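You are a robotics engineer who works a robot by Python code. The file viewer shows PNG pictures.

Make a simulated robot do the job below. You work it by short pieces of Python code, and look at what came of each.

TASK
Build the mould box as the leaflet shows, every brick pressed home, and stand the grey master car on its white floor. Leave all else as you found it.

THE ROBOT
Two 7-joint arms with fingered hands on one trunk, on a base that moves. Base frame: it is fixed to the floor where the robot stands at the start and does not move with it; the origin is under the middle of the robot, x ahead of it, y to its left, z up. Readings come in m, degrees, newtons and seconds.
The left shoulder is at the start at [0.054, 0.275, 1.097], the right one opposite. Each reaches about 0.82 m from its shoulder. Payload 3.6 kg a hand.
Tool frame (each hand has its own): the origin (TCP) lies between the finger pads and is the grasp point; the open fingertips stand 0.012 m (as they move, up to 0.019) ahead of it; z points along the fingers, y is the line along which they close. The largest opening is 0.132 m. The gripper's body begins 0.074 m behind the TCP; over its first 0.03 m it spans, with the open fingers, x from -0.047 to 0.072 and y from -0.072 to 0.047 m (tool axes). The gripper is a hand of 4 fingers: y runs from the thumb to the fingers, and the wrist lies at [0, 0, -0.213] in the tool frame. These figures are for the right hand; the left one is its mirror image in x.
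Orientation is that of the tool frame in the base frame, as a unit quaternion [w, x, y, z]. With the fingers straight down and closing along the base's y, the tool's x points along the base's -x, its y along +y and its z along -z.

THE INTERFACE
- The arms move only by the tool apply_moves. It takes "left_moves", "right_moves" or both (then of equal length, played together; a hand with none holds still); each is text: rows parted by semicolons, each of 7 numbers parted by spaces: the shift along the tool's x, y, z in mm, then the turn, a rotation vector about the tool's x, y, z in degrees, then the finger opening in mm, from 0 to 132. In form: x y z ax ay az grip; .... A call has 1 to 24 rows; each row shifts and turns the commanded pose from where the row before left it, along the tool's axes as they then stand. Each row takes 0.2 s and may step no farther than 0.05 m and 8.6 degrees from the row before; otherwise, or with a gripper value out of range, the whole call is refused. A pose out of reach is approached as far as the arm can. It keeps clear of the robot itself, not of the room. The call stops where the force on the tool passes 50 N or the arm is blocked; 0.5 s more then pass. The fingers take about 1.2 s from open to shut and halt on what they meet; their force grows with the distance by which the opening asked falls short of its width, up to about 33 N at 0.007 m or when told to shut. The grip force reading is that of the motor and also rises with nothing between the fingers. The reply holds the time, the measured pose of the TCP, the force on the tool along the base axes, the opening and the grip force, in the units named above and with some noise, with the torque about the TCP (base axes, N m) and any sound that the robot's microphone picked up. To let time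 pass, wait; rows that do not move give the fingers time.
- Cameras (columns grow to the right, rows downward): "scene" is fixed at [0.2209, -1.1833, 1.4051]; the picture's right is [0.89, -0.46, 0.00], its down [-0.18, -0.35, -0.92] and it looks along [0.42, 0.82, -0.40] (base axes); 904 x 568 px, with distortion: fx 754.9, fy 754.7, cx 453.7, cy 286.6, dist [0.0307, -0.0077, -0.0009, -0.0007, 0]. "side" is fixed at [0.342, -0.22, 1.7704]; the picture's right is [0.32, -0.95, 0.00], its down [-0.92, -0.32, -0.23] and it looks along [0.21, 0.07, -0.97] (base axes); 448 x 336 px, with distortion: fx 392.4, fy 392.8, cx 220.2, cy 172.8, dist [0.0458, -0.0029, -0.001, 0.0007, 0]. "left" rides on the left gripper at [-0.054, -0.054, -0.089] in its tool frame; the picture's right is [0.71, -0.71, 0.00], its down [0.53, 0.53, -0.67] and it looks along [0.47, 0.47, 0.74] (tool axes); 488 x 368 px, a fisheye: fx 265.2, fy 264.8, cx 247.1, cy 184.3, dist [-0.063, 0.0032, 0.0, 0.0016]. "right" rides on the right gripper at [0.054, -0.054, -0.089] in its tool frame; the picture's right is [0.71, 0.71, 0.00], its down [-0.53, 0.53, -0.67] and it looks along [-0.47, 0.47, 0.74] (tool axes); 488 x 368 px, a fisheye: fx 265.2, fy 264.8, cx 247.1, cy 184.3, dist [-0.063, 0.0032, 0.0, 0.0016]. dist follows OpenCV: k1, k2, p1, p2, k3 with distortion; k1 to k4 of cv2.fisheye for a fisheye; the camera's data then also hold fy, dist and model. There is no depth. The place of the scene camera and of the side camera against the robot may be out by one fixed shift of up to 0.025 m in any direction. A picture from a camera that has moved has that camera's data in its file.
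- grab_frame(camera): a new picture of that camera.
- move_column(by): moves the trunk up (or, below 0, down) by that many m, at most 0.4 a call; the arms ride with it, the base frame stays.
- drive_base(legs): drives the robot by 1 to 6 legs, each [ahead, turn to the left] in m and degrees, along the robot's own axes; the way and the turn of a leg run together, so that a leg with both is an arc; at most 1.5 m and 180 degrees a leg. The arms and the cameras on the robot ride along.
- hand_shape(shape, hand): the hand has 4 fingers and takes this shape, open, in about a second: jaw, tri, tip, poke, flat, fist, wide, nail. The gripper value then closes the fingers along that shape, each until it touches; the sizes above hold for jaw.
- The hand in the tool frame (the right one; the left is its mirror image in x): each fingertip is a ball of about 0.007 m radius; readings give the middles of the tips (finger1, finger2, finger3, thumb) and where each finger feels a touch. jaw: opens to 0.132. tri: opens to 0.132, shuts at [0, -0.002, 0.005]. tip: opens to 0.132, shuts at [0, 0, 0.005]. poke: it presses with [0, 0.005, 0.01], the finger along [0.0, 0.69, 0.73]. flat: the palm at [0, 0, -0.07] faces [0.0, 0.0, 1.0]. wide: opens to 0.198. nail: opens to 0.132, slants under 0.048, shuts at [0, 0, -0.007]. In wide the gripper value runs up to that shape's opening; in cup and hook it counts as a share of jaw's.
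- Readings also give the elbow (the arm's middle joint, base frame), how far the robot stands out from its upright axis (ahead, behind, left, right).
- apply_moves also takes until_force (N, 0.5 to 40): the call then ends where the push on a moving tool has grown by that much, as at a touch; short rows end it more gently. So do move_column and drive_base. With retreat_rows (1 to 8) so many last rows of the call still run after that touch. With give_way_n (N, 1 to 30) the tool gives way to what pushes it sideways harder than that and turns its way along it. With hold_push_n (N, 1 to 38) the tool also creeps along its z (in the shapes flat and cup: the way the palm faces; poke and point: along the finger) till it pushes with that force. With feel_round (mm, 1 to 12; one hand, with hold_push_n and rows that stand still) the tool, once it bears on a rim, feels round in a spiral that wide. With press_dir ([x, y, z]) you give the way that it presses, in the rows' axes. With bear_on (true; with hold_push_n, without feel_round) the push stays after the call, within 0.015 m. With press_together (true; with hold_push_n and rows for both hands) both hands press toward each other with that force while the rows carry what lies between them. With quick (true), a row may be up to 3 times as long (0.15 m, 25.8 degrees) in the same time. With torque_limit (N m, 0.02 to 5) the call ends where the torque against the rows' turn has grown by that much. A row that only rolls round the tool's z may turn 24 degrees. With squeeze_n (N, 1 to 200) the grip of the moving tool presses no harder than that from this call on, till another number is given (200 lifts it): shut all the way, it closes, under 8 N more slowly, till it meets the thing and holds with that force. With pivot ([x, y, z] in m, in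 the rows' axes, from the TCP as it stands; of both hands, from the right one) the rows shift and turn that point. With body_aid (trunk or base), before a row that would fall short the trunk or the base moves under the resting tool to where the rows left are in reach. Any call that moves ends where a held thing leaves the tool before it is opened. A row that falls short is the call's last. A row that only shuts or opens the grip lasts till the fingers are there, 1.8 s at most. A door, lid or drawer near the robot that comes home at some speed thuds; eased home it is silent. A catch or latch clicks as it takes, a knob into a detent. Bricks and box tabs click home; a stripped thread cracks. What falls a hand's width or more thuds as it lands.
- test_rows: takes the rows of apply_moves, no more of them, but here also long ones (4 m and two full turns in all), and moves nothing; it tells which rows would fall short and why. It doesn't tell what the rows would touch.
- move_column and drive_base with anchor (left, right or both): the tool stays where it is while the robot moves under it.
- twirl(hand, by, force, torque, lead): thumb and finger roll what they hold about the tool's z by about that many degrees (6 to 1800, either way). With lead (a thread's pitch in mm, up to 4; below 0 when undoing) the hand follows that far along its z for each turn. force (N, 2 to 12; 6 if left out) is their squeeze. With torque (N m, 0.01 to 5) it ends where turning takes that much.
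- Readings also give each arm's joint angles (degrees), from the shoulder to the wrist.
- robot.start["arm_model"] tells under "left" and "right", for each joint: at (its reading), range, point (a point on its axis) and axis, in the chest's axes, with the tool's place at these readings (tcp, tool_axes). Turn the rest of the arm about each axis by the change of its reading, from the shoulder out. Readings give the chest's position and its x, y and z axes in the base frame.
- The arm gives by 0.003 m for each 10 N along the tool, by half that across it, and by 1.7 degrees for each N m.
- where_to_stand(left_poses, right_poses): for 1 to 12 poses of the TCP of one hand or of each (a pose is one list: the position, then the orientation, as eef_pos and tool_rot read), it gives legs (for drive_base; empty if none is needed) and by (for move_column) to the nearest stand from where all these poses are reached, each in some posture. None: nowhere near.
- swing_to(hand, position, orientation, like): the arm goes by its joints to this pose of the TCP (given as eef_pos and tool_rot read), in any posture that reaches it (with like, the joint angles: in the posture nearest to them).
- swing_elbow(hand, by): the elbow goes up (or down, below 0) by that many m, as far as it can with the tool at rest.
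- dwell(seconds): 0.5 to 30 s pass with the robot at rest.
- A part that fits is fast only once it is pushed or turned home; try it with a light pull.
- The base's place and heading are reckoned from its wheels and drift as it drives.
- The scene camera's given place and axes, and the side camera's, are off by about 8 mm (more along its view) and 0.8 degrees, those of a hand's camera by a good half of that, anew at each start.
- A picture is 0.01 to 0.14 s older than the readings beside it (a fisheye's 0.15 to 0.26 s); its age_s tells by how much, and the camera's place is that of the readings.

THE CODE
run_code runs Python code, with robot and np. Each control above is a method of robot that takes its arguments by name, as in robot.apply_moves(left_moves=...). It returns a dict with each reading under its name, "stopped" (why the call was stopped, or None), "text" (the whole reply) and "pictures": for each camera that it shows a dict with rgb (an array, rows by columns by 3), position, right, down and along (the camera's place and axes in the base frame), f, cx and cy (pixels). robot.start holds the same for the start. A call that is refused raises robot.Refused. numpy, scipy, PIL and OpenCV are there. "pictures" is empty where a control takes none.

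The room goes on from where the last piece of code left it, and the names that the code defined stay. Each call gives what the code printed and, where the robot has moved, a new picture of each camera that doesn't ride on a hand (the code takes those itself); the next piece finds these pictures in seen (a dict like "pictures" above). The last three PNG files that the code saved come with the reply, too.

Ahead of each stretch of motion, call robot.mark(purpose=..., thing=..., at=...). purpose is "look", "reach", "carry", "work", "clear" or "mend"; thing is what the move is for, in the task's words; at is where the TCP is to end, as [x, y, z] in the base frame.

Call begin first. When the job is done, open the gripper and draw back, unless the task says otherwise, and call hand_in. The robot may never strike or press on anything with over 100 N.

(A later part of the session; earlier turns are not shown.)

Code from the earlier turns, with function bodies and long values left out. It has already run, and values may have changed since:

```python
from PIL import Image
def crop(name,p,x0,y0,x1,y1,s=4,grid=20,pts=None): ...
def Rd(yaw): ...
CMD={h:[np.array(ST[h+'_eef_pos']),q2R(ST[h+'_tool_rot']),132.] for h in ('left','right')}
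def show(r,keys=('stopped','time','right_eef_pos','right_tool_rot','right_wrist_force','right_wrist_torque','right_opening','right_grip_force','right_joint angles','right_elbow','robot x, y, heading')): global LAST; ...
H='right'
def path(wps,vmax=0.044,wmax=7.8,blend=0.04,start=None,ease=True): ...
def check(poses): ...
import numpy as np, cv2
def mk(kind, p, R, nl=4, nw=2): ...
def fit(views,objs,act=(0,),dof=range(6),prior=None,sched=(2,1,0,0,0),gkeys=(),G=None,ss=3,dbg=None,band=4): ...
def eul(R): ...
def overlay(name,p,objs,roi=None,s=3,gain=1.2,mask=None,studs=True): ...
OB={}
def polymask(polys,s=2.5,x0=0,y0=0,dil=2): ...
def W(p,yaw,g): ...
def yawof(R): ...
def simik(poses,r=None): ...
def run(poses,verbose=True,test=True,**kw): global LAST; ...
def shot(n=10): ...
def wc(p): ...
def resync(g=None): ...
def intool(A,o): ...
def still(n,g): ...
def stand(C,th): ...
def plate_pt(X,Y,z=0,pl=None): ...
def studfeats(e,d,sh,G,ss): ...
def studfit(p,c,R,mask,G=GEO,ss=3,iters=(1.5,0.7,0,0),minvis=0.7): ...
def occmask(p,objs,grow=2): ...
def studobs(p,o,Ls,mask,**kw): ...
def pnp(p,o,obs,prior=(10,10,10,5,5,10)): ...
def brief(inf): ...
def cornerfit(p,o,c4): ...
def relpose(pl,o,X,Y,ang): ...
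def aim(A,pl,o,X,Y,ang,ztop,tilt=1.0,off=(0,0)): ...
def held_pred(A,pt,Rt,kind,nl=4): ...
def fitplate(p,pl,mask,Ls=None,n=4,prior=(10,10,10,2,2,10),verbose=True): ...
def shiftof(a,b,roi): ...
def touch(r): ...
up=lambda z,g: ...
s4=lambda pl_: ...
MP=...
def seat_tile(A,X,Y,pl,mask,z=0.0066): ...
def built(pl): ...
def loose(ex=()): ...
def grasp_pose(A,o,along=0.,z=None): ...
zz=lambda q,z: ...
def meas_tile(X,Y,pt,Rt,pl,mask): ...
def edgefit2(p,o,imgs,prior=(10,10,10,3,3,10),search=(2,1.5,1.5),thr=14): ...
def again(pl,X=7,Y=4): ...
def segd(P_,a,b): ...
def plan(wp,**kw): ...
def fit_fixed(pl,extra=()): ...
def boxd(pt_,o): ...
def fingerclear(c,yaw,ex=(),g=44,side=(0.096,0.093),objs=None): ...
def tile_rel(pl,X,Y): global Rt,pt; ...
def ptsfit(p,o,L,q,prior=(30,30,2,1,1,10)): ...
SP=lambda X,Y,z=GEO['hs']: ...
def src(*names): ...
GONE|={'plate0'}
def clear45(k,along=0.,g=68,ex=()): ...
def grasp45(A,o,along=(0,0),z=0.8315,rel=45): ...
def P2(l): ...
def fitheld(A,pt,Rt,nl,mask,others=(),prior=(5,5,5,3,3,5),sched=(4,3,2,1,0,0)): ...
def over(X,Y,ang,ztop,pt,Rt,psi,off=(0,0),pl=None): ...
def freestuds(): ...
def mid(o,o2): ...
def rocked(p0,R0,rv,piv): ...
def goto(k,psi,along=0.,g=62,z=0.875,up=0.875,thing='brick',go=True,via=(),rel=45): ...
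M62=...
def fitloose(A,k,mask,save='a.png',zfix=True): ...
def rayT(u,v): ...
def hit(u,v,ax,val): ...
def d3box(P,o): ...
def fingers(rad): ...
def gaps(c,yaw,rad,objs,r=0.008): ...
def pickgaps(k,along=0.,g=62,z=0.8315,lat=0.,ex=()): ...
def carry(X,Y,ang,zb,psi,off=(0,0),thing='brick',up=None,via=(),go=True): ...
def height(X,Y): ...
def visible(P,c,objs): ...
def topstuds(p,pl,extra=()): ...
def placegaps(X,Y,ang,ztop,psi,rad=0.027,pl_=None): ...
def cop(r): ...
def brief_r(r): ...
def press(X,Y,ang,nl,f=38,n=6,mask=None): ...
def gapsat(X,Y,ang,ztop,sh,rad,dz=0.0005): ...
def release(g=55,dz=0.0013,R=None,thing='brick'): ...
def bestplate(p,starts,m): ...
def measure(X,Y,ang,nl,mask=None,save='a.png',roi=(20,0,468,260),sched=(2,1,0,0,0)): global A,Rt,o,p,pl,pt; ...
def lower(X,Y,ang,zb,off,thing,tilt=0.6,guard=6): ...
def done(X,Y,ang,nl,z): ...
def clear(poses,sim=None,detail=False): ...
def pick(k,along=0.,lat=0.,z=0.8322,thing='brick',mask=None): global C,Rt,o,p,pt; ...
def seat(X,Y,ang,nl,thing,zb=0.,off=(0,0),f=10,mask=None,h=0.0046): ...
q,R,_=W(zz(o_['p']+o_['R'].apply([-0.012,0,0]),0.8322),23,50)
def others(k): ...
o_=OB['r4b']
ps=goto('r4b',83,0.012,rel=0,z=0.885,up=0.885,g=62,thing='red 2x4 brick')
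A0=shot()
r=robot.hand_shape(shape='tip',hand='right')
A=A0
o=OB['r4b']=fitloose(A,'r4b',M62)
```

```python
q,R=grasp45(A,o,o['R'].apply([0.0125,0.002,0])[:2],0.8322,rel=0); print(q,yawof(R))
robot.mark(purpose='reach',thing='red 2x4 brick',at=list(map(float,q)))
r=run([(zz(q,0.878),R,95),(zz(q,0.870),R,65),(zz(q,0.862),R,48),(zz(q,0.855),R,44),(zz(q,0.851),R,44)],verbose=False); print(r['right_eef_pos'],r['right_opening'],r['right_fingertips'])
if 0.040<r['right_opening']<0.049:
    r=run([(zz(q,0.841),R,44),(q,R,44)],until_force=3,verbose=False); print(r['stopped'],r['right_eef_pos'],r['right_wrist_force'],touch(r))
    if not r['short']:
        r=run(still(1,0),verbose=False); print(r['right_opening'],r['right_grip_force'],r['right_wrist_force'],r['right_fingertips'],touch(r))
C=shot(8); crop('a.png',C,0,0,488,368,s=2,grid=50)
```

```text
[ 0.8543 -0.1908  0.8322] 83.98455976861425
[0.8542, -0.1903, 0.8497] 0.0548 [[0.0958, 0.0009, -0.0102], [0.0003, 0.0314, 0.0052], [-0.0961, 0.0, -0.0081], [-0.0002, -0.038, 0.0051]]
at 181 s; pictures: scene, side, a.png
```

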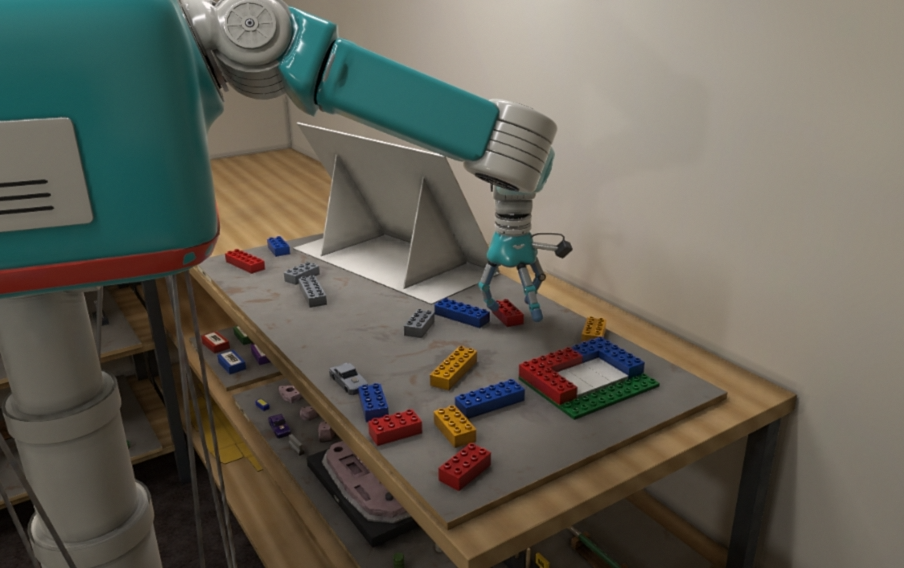

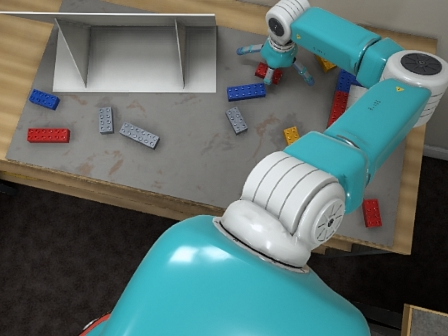

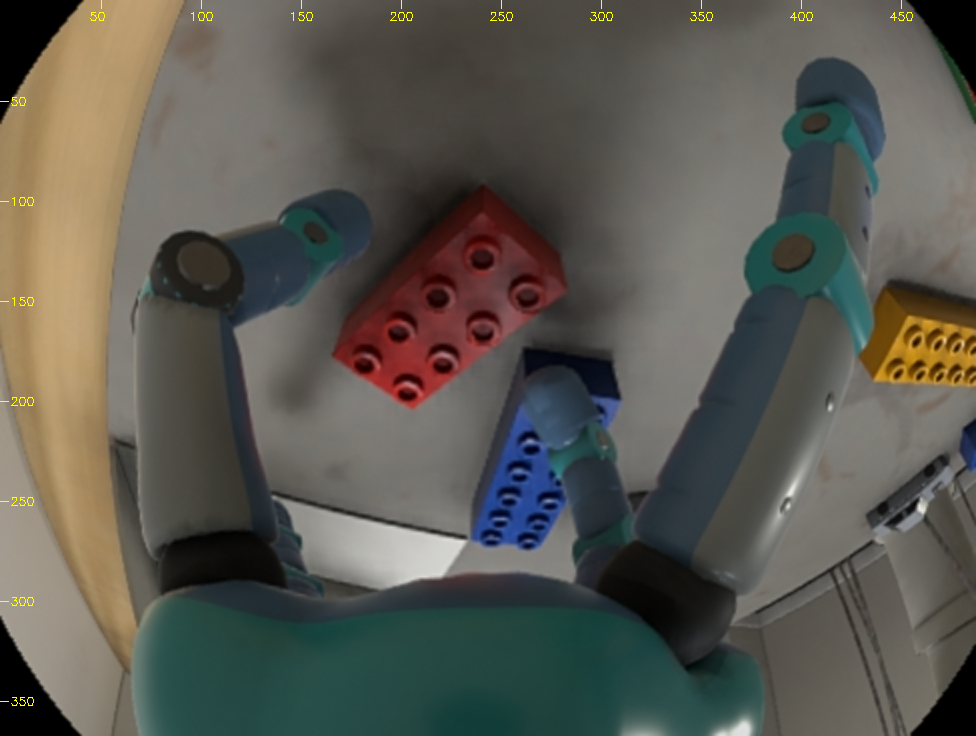

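```python
r=run([(zz(q,0.848),R,44),(zz(q,0.841),R,44),(q,R,44)],until_force=3,verbose=False); print(r['stopped'],r['right_eef_pos'],r['right_wrist_force'],r['right_fingertips'],touch(r))
if not r['short']:
    r=run(still(1,0),verbose=False); print(r['right_opening'],r['right_grip_force'],r['right_wrist_force'],r['right_fingertips'],touch(r))
C=shot(8); crop('a.png',C,0,0,488,368,s=2,grid=50)
```

```text
None [0.8544, -0.1892, 0.8304] [0.1, 0.2, 0.0] [[0.0948, -0.0002, -0.0088], [0.0, 0.0283, 0.0046], [-0.0957, 0.0002, -0.0077], [-0.0002, -0.0285, 0.0056]] []
0.03 33.3 [-0.2, 0.1, -0.1] [[0.0855, 0.0005, -0.0003], [0.0001, 0.0186, 0.004], [-0.088, -0.0001, -0.0025], [0.0003, -0.0191, 0.0042]] ['right_touch: [-, [-0.0004, 0.0159, 0.004], -, [-0.0002, -0.0165, 0.0043]]']
at 184 s; pictures: scene, side, a.png
```

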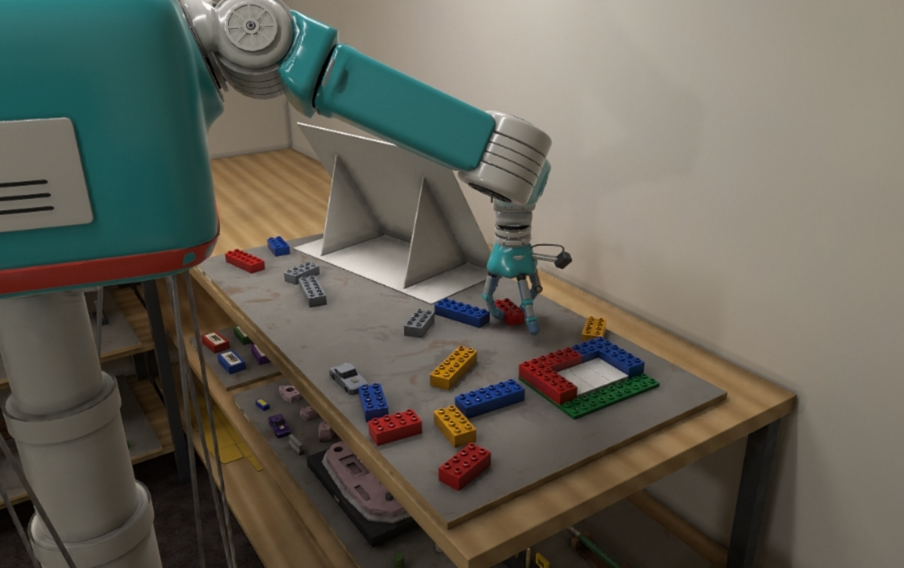

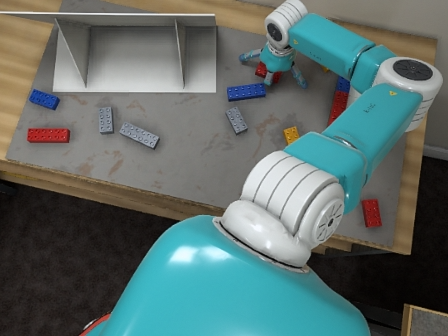

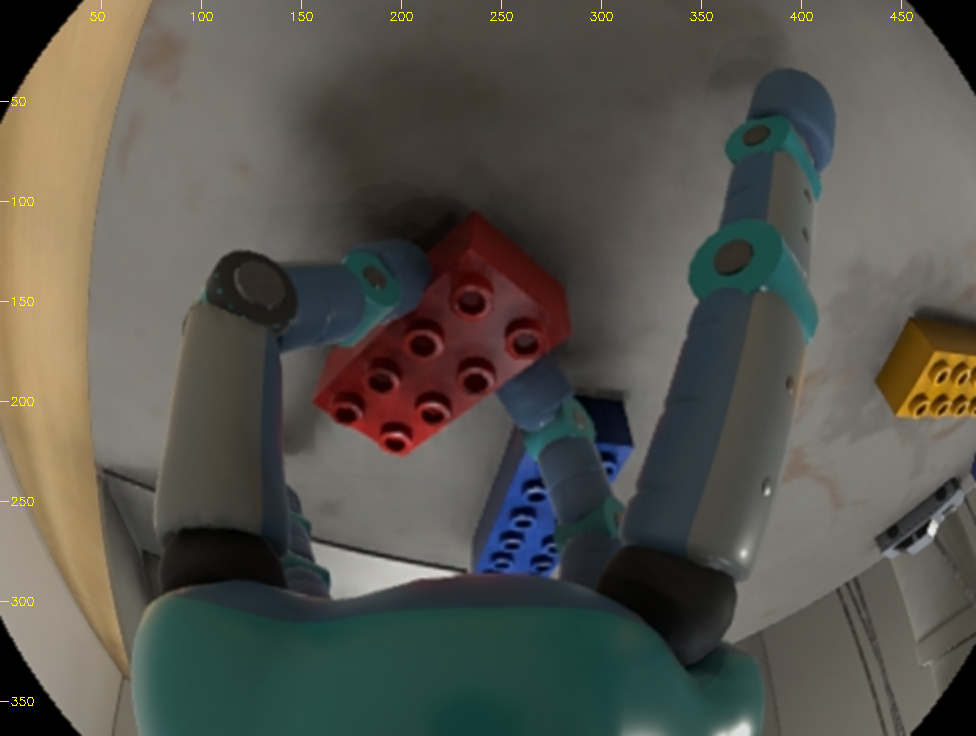

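```python
MTP=polymask([P2([(152,530),(180,320),(205,275),(235,246),(275,250),(295,262),(340,256),(370,238),(410,236),(434,262),(430,290),(400,318),(340,345),(284,356),(286,470),(305,490),(318,550),(335,580),(335,595),(555,575),(552,520),(520,440),(494,392),(550,352),(575,385),(600,420),(622,505),(680,340),(660,270),(680,220),(690,130),(700,80),(760,62),(810,62),(840,105),(836,160),(822,200),(822,330),(790,450),(755,570),(740,615),(768,650),(768,736),(130,736),(132,640),(158,590)])])
p=wc(C); _,Rt=intool(C,OB['r4b']); o=held_pred(C,np.array([-0.0125,0,0.001]),Rt,'brick',4)
os_,inf=fit([(p,MTP)],[o],act=(0,),dof=(0,1,5),sched=(4,3,2,1,0)); os_,inf=fit([(p,MTP)],os_,act=(0,),prior=(3,3,3,2,2,3),sched=(1,0,0,0,0)); o=os_[0]
pt,Rt=intool(C,o); print(pt,eul(Rt),brief(inf)); GONE.add('r4b')
overlay('a.png',p,[o],roi=(100,60,380,260),s=3,mask=MTP)
pl=OB['plate']; ps=carry(2,1,0,0.029,184,off=(0,-0.0015),go=False,up=0.885)
```

```text
[-0.0124 -0.0009 -0.0002] [-179.6928    0.9701   -1.1226] {'sd': array([0.08, 0.12, 0.16, 0.14, 0.2 , 0.11]), 'last': array([ 0.02, -0.03,  0.05, -0.04, -0.02,  0.01]), 'tot': array([ 0.47, -0.78,  1.15, -1.24, -0.33,  0.39]), 'err': [17.1]}
17 rows; every row is in reach ; stand [(0.08, 'f3', 1), (0.093, 'fore', 0), (0.101, 'hand', 1)] ; joints [ -63.   34.   13.   87. -112.   60.  -70.] [ -33.   65.   45.   97. -103.   72.   70.] end [ -62.   34.   43.   89. -111.   70.  -70.] yaw -176.1
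at 184 s; pictures: scene, side, a.png
```

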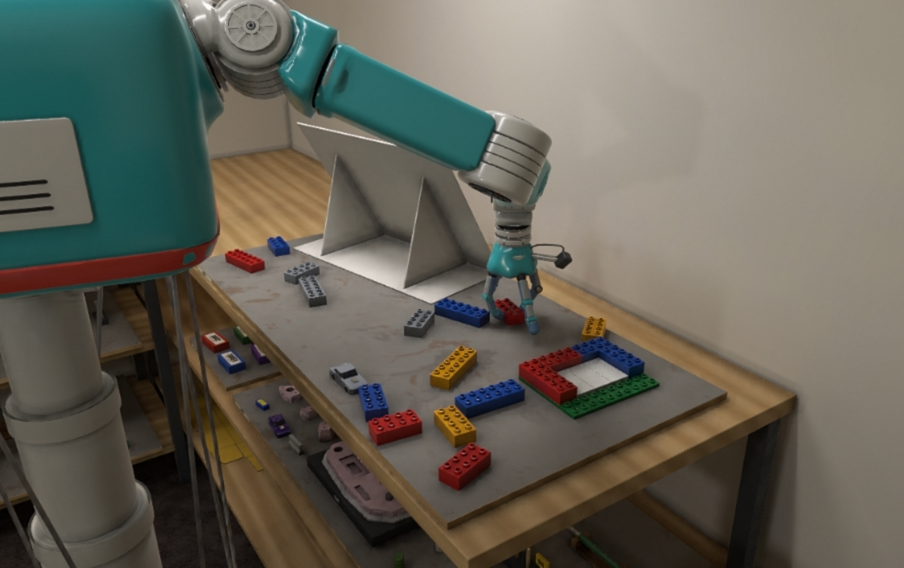

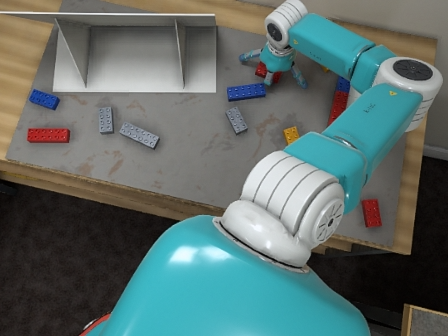

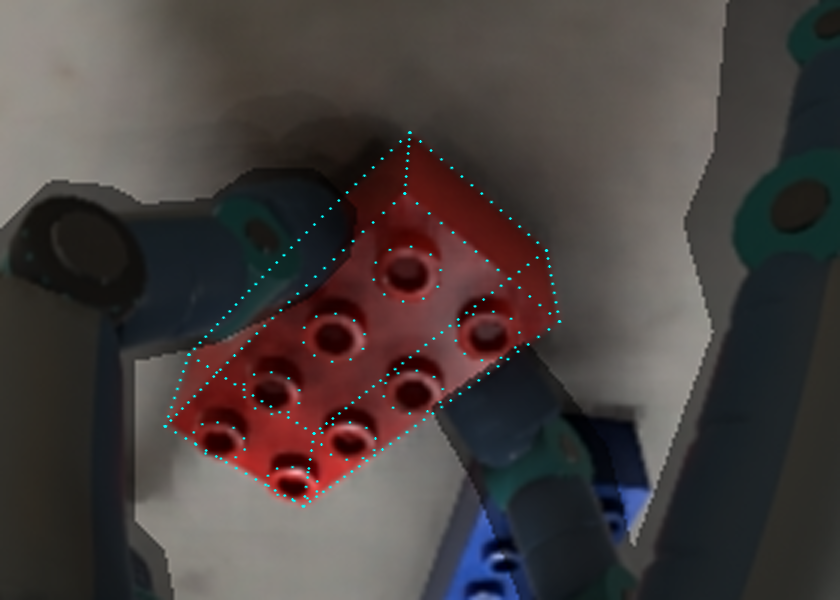

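```python
ps=carry(2,1,0,0.029,184,off=(0,-0.0015),up=0.885,thing='red 2x4 brick')
measure(2,1,0,4,mask=MTP,sched=(4,3,2,1,0,0),roi=(0,0,488,320))
```

```text
17 rows; every row is in reach ; stand [(0.08, 'f3', 1), (0.093, 'fore', 0), (0.101, 'hand', 1)] ; joints [ -63.   34.   13.   87. -112.   60.  -70.] [ -33.   65.   45.   97. -103.   72.   70.] end [ -62.   34.   43.   89. -111.   70.  -70.] yaw -176.1
{'stopped': None, 'time': 188.0, 'right_eef_pos': [0.8179, -0.4747, 0.864], 'right_tool_rot': [0.003, 0.999, 0.036, -0.001], 'right_wrist_force': [-0.3, -0.3, 0.1], 'right_wrist_torque': [0.04, 0.0, -0.02], 'right_opening': 0.03, 'right_grip_force': 32.9, 'right_joint angles': [-58.6, 30.6, 47.5, 88.7, -115.2, 74.8, -72.4], 'right_elbow': [0.5543, -0.5479, 1.1668], 'robot x, y, heading': [0.1718, -0.251, 81.8]}
["right joints allow a turn about the tool's z of: [280.0, -100.0]", 'stops so far: 1']
[[0.075, 0.0001, 0.0045], [0.0001, 0.0186, 0.004], [-0.075, -0.0003, 0.0035], [0.0003, -0.0191, 0.0042]] ['right_touch: [-, [0.0001, 0.0149, 0.0043], -, [0.0001, -0.0164, 0.0035]]']
plate [ 0.8387 -0.4275  0.8166] [-0.13 -0.44  3.8 ] n 22 med 0.13 | held [-12.2  -0.8  -0.7] err [14.5]
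rel [ 2.79 -3.49 48.17  0.58 -0.63  0.39] [ 3.01 -3.31 48.75  0.2  -0.46  0.36] 8 0.12
at 188 s; pictures: scene, side, a.png
```

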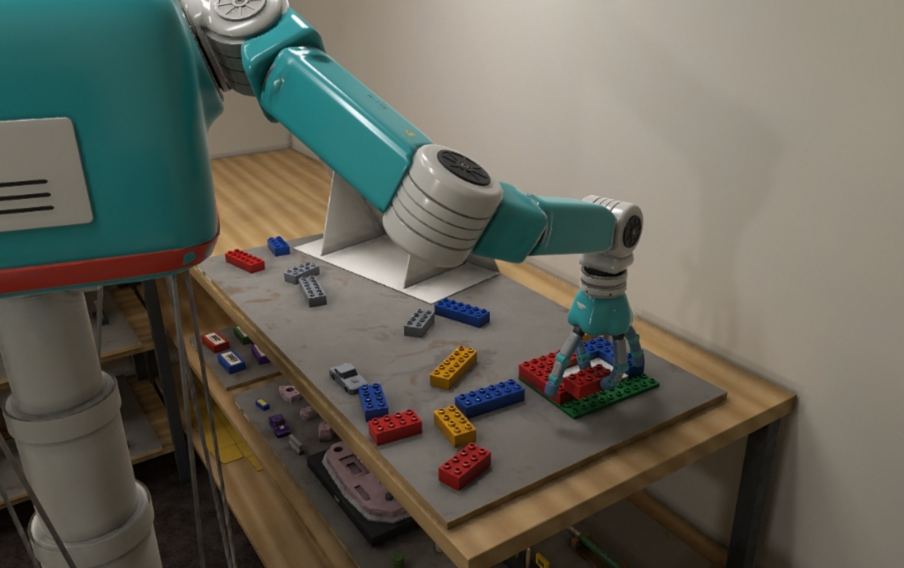

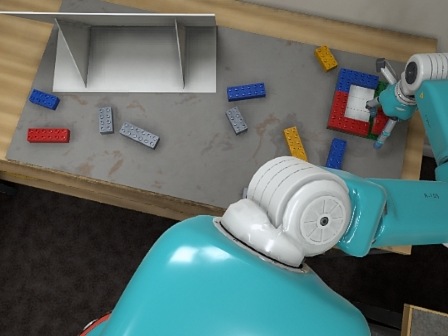

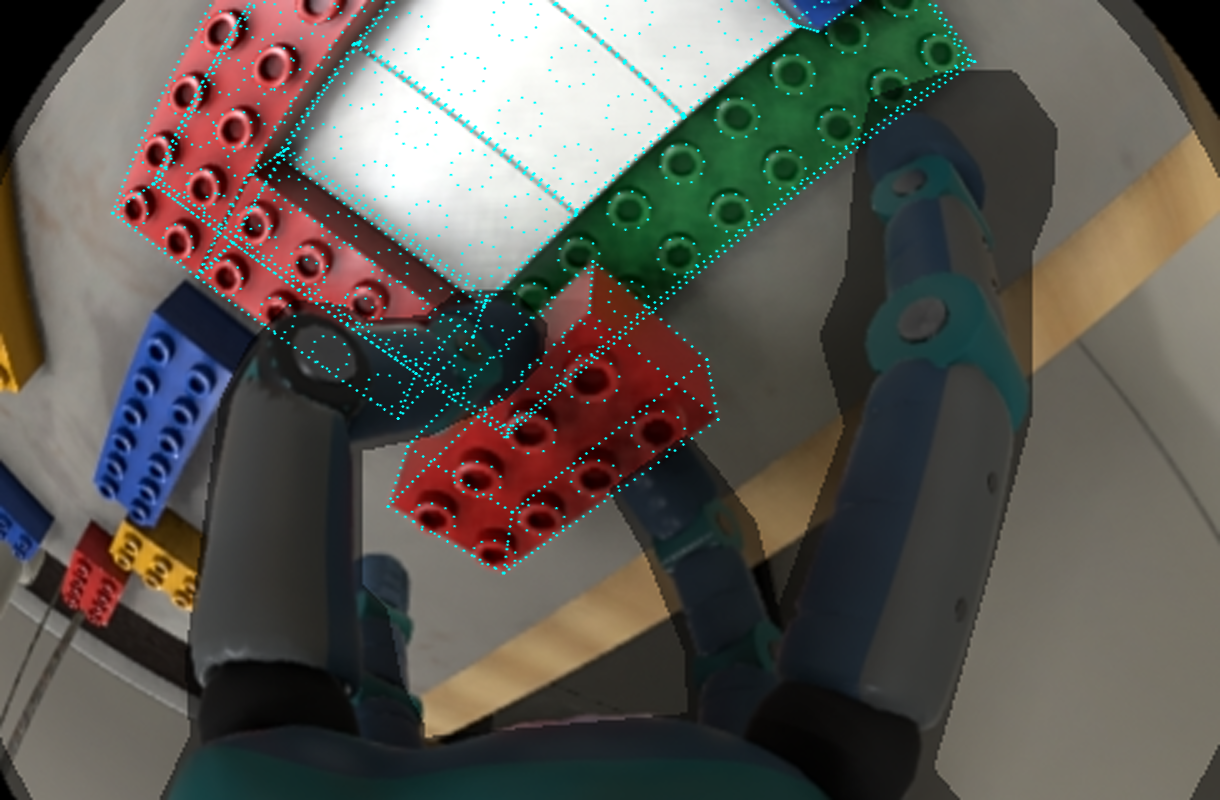

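```python
r=lower(2,1,0,0.0055,(0.0002,-0.0012),'red 2x4 brick')
measure(2,1,0,4,mask=MTP,roi=(0,0,488,320))
```

```text
None [0.8156, -0.4732, 0.8413] cmd [ 0.8156 -0.4726  0.841 ] [-0.6, -0.1, -0.8] [-0.03, -0.01, 0.03]
plate [ 0.8381 -0.4278  0.8182] [-0.08 -0.24  3.9 ] n 17 med 0.13 | held [-12.1  -0.8  -0.8] err [14.6]
rel [-0.16 -1.41 24.48  0.35 -0.76  0.2 ] [-0.31 -1.49 24.51  0.34 -0.58  0.16] 8 0.12
at 190 s; pictures: scene, side, a.png
```

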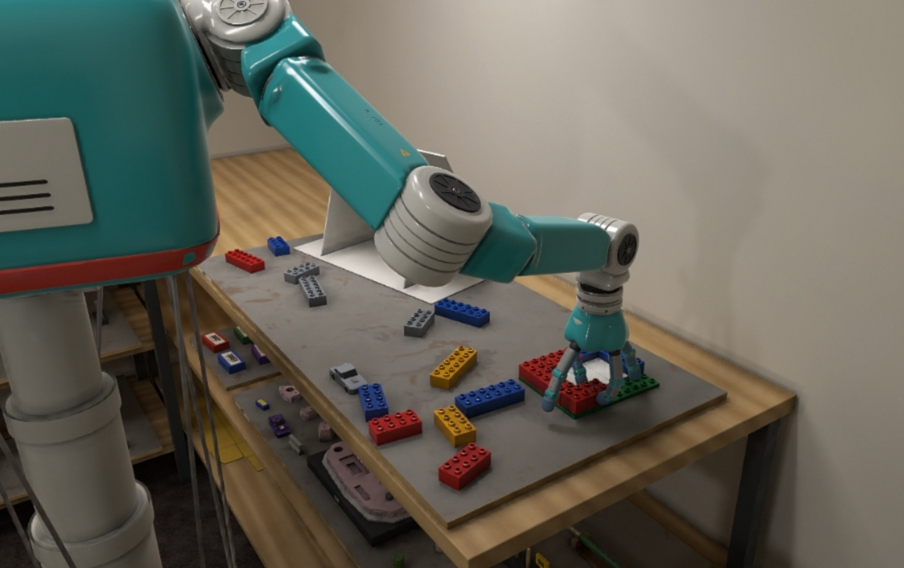

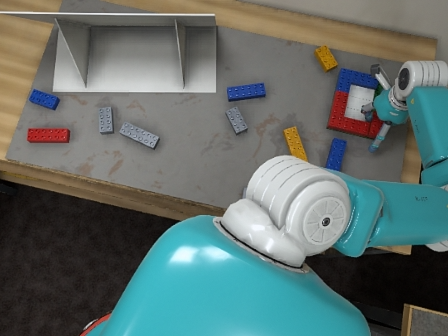

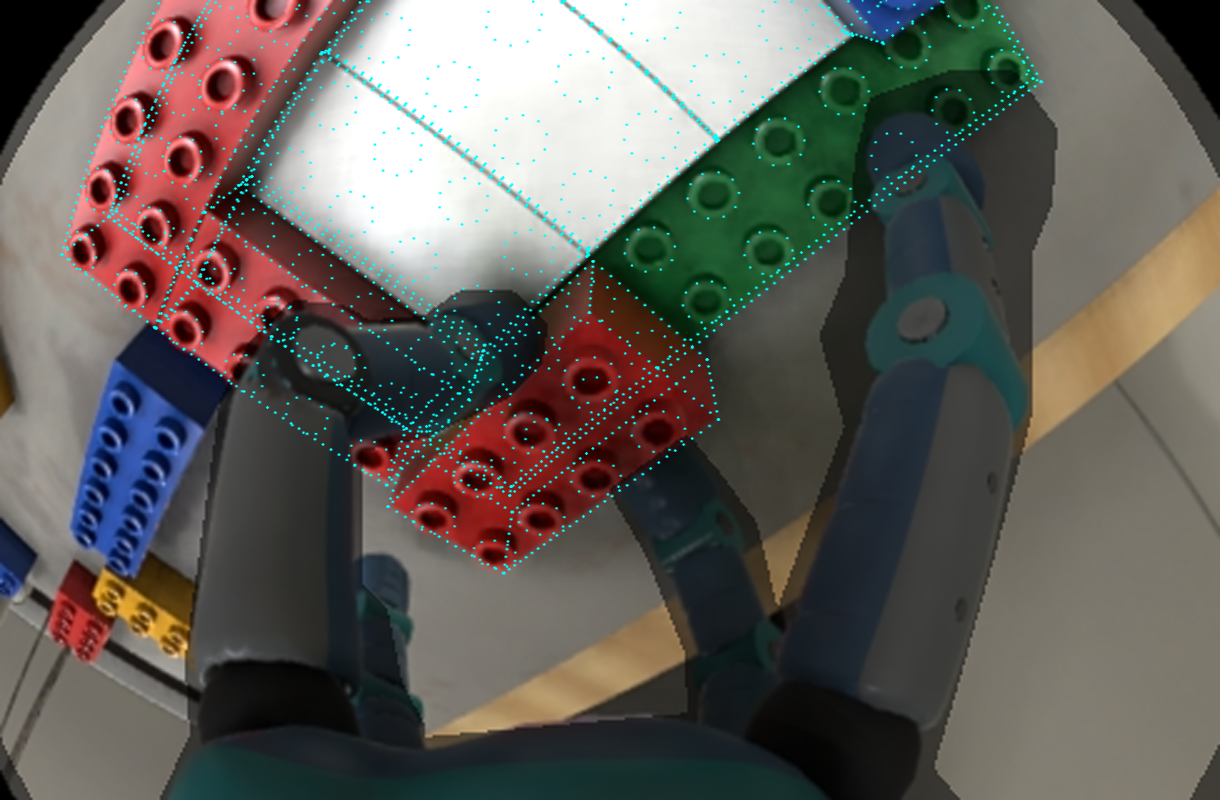

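```python
seat(2,1,0,4,'red 2x4 brick',mask=MTP,h=0.005)
```

```text
slid [0.1, 0.0, 0.0]
None t 191.5 [0.8164, -0.4705, 0.8381] cmd [ 0.8159 -0.4719  0.8345] F [0.2, 0.3, 7.8] T [0.01, 0.01, 0.01] cop [-1.9 -0.1] brick at [-12.1   0.1] []
plate [ 0.8377 -0.4284  0.8172] [-0.28 -0.29  3.99] n 17 med 0.14 | held [-12.1  -0.6  -1.5] err [14.7]
rel [ 0.68  0.14 23.    1.13  0.43 -0.19] [ 0.3  -0.07 22.81  0.94  0.68 -0.25] 8 0.12
at 192 s; pictures: scene, side, a.png
```

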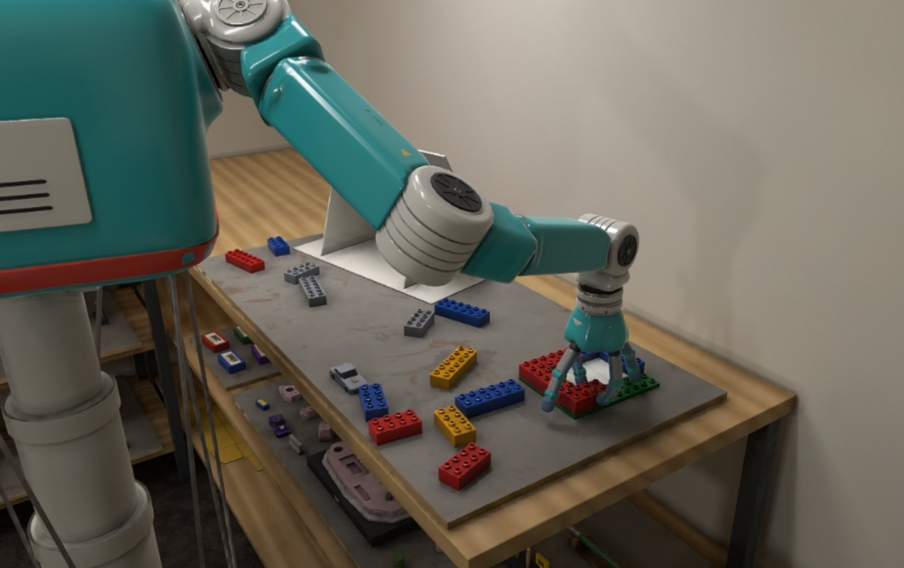

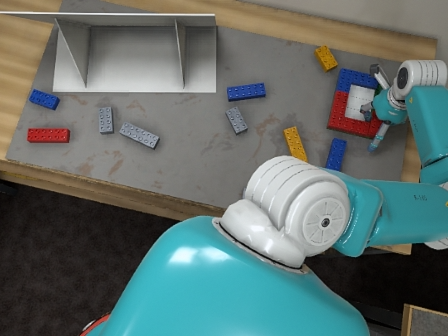

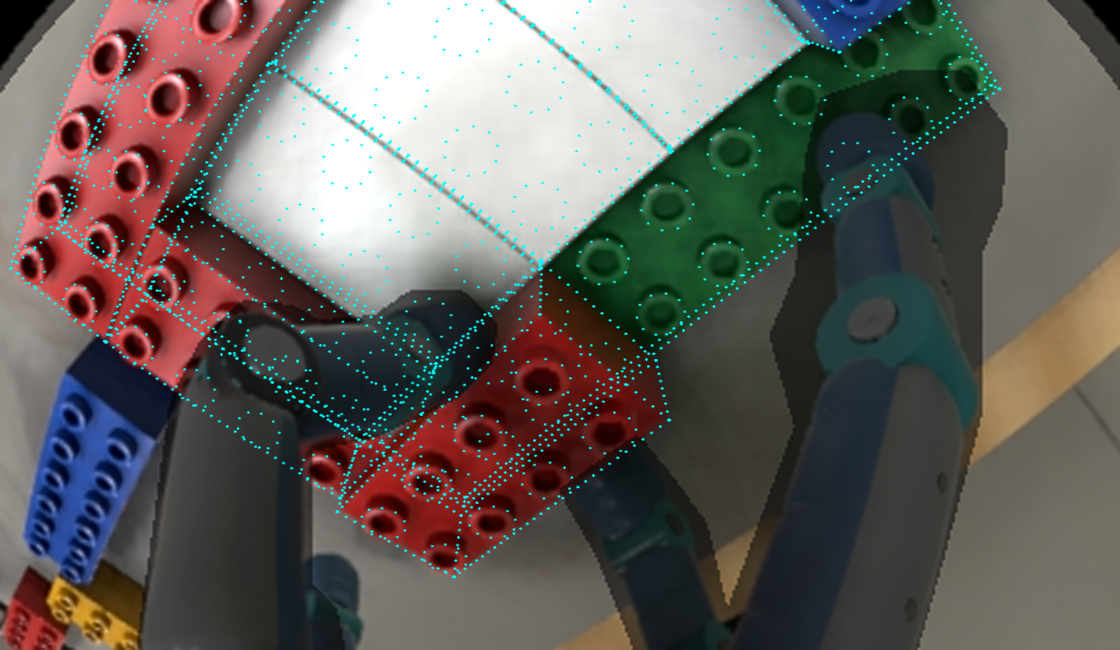

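```python
ok=press(2,1,0,4,f=28,n=5,mask=MTP)
```

```text
None t 192.7 [0.8163, -0.4703, 0.835] cmd [ 0.8157 -0.4715  0.8227] F [-2.2, 1.7, 26.7] T [0.1, 0.02, 0.05] cop [-0.4  4.3] brick at [-12.1  -0.1] []
[[0.075, 0.0001, 0.0045], [0.0001, 0.0186, 0.004], [-0.075, -0.0003, 0.0035], [-0.0002, -0.0168, 0.0029]] ['right_touch: [-, [-0.0004, 0.0166, 0.0038], -, [0.0001, -0.0153, 0.0049]]']
plate [ 0.8379 -0.4272  0.8177] [ 0.23 -0.29  4.  ] n 17 med 0.14 | held [-11.7  -0.   -3.6] err [14.2]
rel [ 1.72  0.37 21.61  0.8   3.3  -0.15] [ 1.33  0.12 21.44  0.14  3.57 -0.17] 8 0.05
at 193 s; pictures: scene, side, a.png
```

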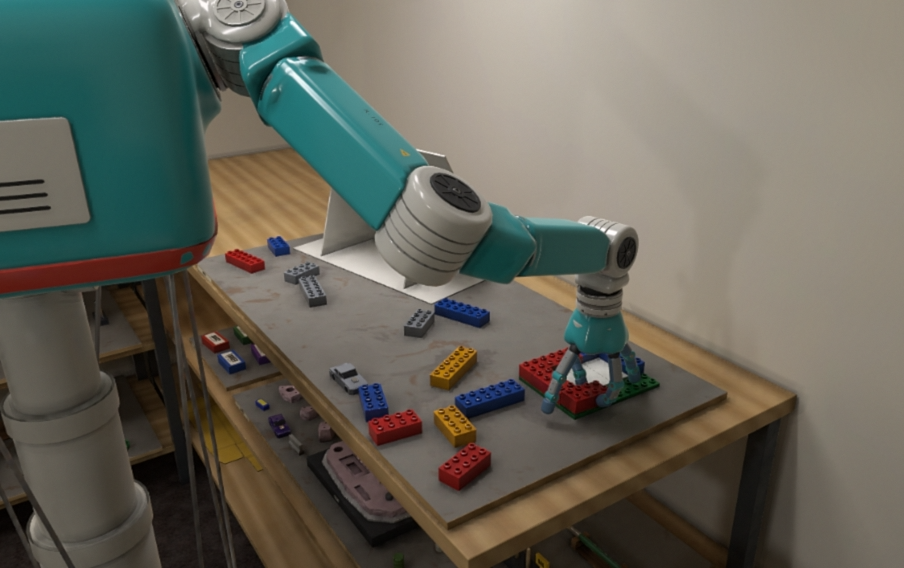

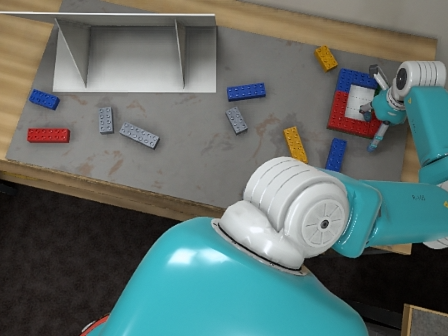

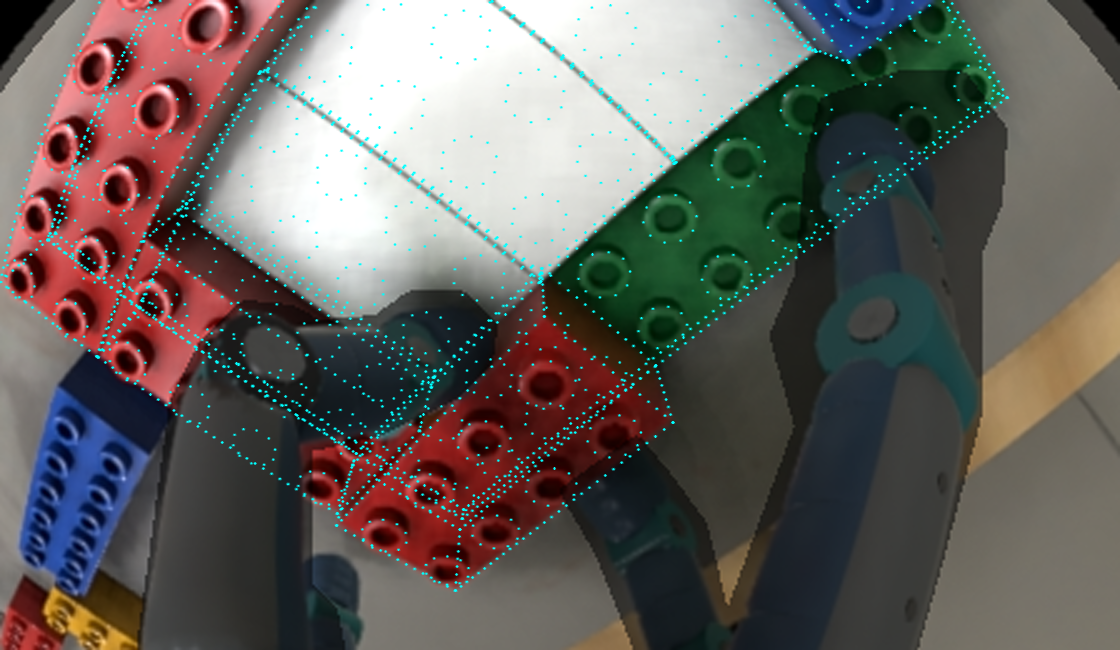

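```python
o_top=o; tgt=aim(A,pl,dict(o,p=plate_pt(2,1,0.0215,pl)+wc(A)['position']*0,R=pl['R']),2,1,0,0.0215)[0]
ppl,Rpl=intool(A,dict(pl,p=plate_pt(2,1,0.0192,pl))); pm=A['cmd'][0].copy(); pm[2]=0.8355; pm[:2]=(pm[:2]+A['tcp'][:2])/2
c_top=pm+A['cmd'][1].apply(ppl); print('seated top',c_top)
r=release(g=42,dz=0.002,thing='red 2x4 brick')
p0,R0,_=CMD[H]; R1=Rd(yawof(R0)); h=zz(c_top,c_top[2]+0.0023+0.0034+0.013+0.006)
robot.mark(purpose='work',thing='red 2x4 brick',at=list(map(float,c_top+[0,0,0.015])))
r=run([(zz(p0,p0[2]+0.013),R0,42),(zz(p0,h[2]),R1,42),(h,R1,20),(h,R1,0)],verbose=False); print(r['right_eef_pos'],r['right_fingertips'],r['right_wrist_force'])
A=shot(); p=wc(A); overlay('a.png',p,[pl]+built(pl)+[o_top],s=2.5,mask=MP,roi=(0,0,488,320))
```

```text
seated top [ 0.8029 -0.4719  0.8369]
released None [0.8157, -0.4719, 0.8369] [0.2, -0.7, 1.2] 0.0403 [[0.0894, -0.0005, -0.003], [0.0002, 0.0272, 0.0057], [-0.0884, -0.0001, -0.0032], [-0.0001, -0.0247, 0.005]] ['right_touch: [-, -, -, [0.0021, -0.0271, 0.012]]'] []
[0.8039, -0.4719, 0.8613] [[0.0944, -0.0004, -0.0069], [-0.0001, 0.0038, 0.0042], [-0.0924, -0.0001, -0.0068], [0.0002, -0.0036, 0.004]] [0.2, 0.0, -0.7]
at 197 s; pictures: scene, side, a.png
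```

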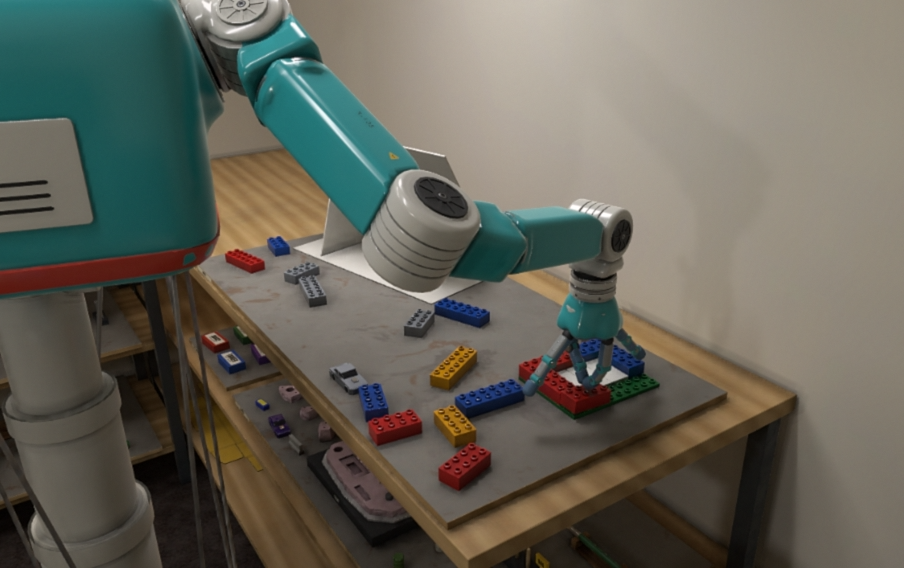

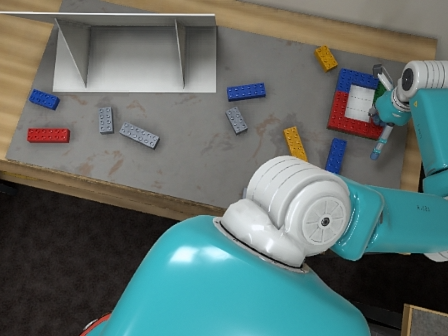

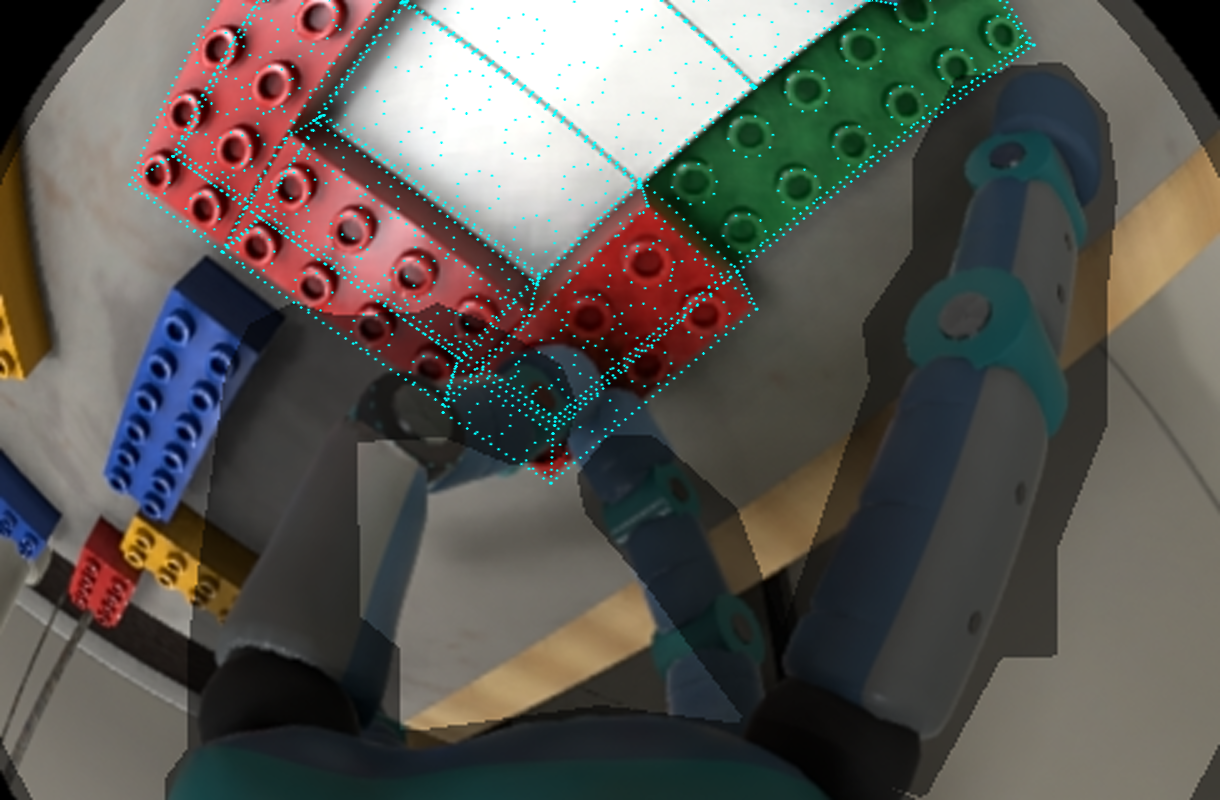

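```python
q=zz(c_top,0.8555); R=CMD[H][1]
r=run([(q,R,0)]*3,hold_push_n=6,verbose=False); resync(0); brief_r(r)
r=run(still(7,0),hold_push_n=35,verbose=False); resync(0); brief_r(r); print(r['right_fingertips'],touch(r))
A=shot(); p=wc(A); MSH=polymask([[(200,690),(345,415),(385,370),(440,365),(480,385),(510,345),(570,335),(605,370),(650,400),(680,460),(730,520),(775,620),(810,560),(850,420),(850,320),(870,150),(930,70),(1070,62),(1110,130),(1070,430),(950,720),(960,920),(160,920)]])
pl,inf=bestplate(p,[dict(pl,p=pl['p']+d) for d in ([0,0,0],[0,0,-.002],[0,0,.002])],MSH|occmask(p,[o_top]))
o=mk('brick',plate_pt(2,1,0.0192,pl),pl['R'],4); os_,i1=fit([(p,MSH)],[o]+built(pl)+[pl],act=(0,),prior=(2,2,3,3,3,1),sched=(2,1,0,0,0)); print(relpose(pl,os_[0],2,1,0),inf['med'])
overlay('a.png',p,[pl]+built(pl)+[o],s=2.5,mask=MSH,roi=(0,0,488,320))
```

```text
None t 197.9 [0.8057, -0.4694, 0.8542] cmd [ 0.8034 -0.4723  0.8515] F [1.1, 0.4, 5.4] T [-0.03, 0.04, 0.03] cop [-9.6 -6.8] brick at [-11.7  -0.6] []
None t 199.5 [0.8029, -0.4731, 0.8494] cmd [ 0.8034 -0.472   0.8349] F [-4.6, -0.7, 35.5] T [-0.1, 0.02, 0.09] cop [ 0.9 -3.8] brick at [-11.7  -0.7] ['heard: click']
[[0.0752, 0.0004, 0.0046], [-0.0003, 0.0037, 0.0031], [-0.0755, 0.0002, 0.0046], [-0.0004, -0.0018, 0.0034]] []
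(array([ 0.1167,  0.3378, 19.1543]), array([ 1.0655, -0.3653, -0.467 ])) 0.14649720664517346
at 200 s; pictures: scene, side, a.png
```

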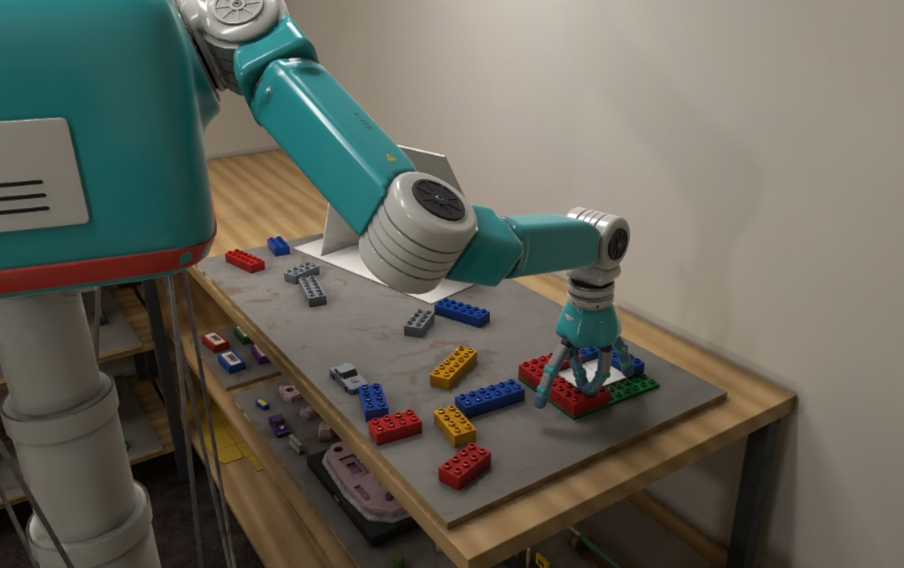

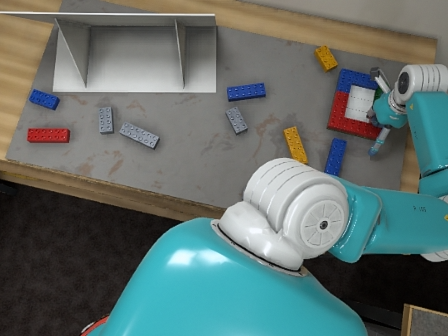

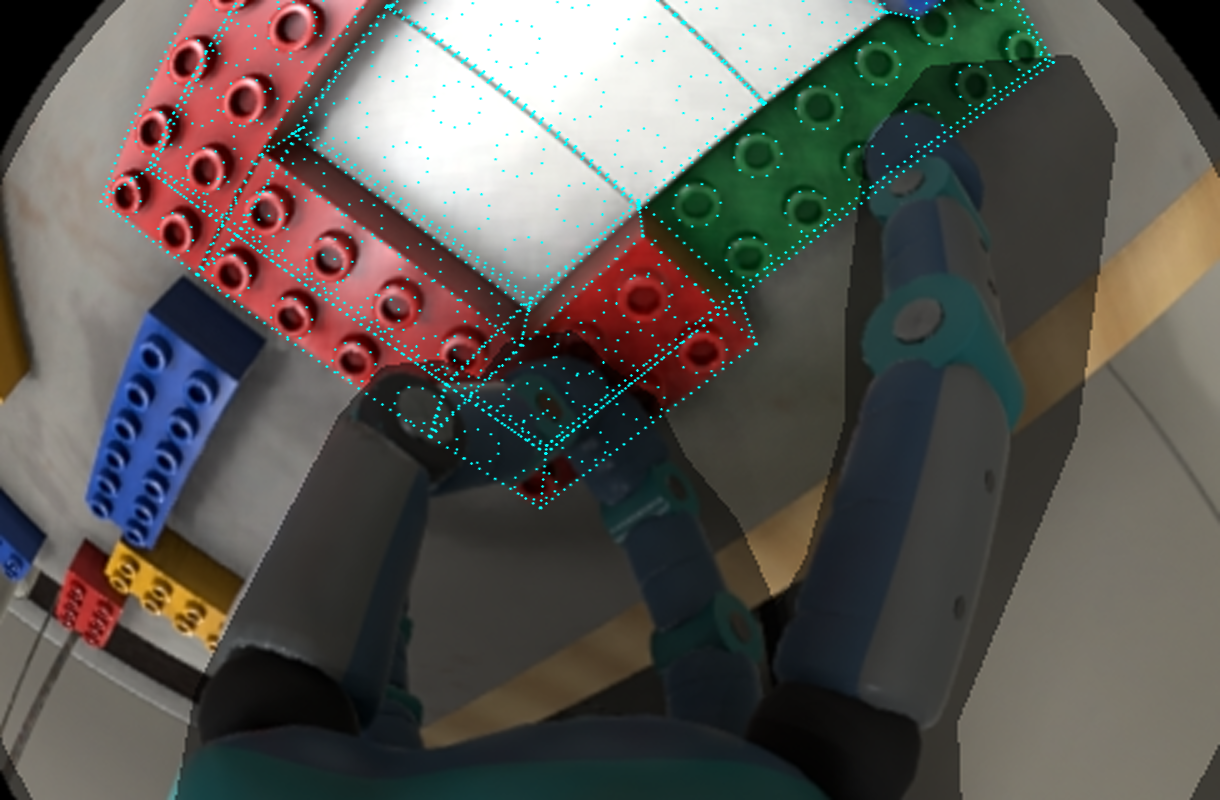

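```python
done(2,1,0,4,0.0192)
for s in (17,19,21): print(s,gapsat(7,1,0,0.0192,(-s,0),0.027)[:3],gapsat(7,1,0,0.0192,(-s,0),0.032)[:2])
for k in ('b6b','b6a'):
    for al in (0.019,-0.019): print(k,al,pickgaps(k,al))
```

```text
17 [('f3', 'B6', 0.8), ('f2', 'B0', 0.9), ('f1', 'B7', 3.0)] [('f3', 'B6', -1.3), ('f2', 'B0', 0.9)]
19 [('f2', 'B0', 0.9), ('f3', 'B1', 0.9), ('f1', 'B7', 1.5)] [('f3', 'B6', 0.5), ('f2', 'B0', 0.9)]
21 [('f1', 'B7', 0.1), ('f2', 'B7', 0.1), ('f3', 'B1', 0.9)] [('f1', 'B7', 0.2), ('f2', 'B7', 0.2)]
b6b 0.019 [('f3', 'y4b', 2.4), ('th', 'y4b', 22.8)]
b6b -0.019 [('th', 'y6', 25.4), ('f3', 'y4b', 37.1)]
b6a 0.019 [('f1', 'g4a', 12.8), ('f2', 'g4a', 62.7)]
b6a -0.019 [('f1', 'g4a', 7.2), ('th', 'g4a', 33.3)]
at 200 s; pictures: none, as the robot has not moved
```

```python
p0,R0,_=CMD[H]; robot.mark(purpose='clear',thing='red 2x4 brick',at=list(map(float,zz(p0,0.87))))
o_=OB['b6b']; q,R,_=W(zz(o_['p']+o_['R'].apply([0.0185,0,0]),0.88),136.6,0)
first=[(zz(p0,0.850),R0,0),(zz(p0,0.868),R0,0)]
ps=first+path([(zz(p0,0.885),R0,30),(q,R,62)],blend=0.02,start=first[-1]); print(check(ps),np.round(simik(ps)[-1][0]))
robot.mark(purpose='reach',thing='blue 2x6 brick',at=list(map(float,q)))
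r=run(ps)
r=robot.hand_shape(shape='jaw',hand='right'); show(r); SHAPE='jaw'; CMD[H][2]=132
r=run([(zz(q,0.875),R,75),(zz(q,0.875),R,62)],verbose=False); print(r['right_fingertips'])
A=shot(); o=OB['b6b']=fitloose(A,'b6b',M62); OB['y4b']=fitloose(A,'y4b',M62,None); print(pickgaps('b6b',0.0185))
```

```text
every row is in reach [ -56.    2.   51.  125. -135.   92.  -18.]
{'stopped': None, 'time': 202.0, 'right_eef_pos': [0.6721, -0.4023, 0.8792], 'right_tool_rot': [0.001, 0.931, -0.364, 0.001], 'right_wrist_force': [-0.2, -0.5, 0.0], 'right_wrist_torque': [-0.01, 0.04, -0.01], 'right_opening': 0.0614, 'right_grip_force': 0.1, 'right_joint angles': [-51.1, -1.9, 55.9, 126.2, -138.2, 96.2, -22.1], 'right_elbow': [0.4051, -0.5081, 1.0854], 'robot x, y, heading': [0.1718, -0.251, 81.8]}
["right joints allow a turn about the tool's z of: [220.0, -160.0]", 'stops so far: 1']
{'stopped': None, 'time': 202.9, 'right_eef_pos': [0.6724, -0.4022, 0.8791], 'right_tool_rot': [0.001, 0.932, -0.363, 0.001], 'right_wrist_force': [-0.1, 0.3, -0.7], 'right_wrist_torque': [0.0, 0.01, -0.02], 'right_opening': 0.1286, 'right_grip_force': 0.1, 'right_joint angles': [-51.1, -1.8, 55.9, 126.1, -138.1, 96.2, -22.2], 'right_elbow': [0.4051, -0.5081, 1.0854], 'robot x, y, heading': [0.1718, -0.2509, 81.8]}
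['stops so far: 1']
[[0.037, 0.0003, 0.0048], [0.0003, 0.0371, 0.0044], [-0.0372, -0.0003, 0.0049], [0.0005, -0.0369, 0.0045]]
b6b [ 0.6818 -0.4084  0.8291] [   0.    0. -179.] shift [ 0.9 -1.2 -0.2] last [-0.02 -0.   -0.03  0.    0.   -0.  ] [27.3]
y4b [ 0.6076 -0.4436  0.8295] [  0.    0.  -91.5] shift [ 0.4 -1.6  0.3] last [0.02 0.   0.02 0.   0.   0.01] [13.4]
[('f3', 'y4b', 2.9), ('th', 'y4b', 24.1)]
at 205 s; pictures: scene, side, a.png
```

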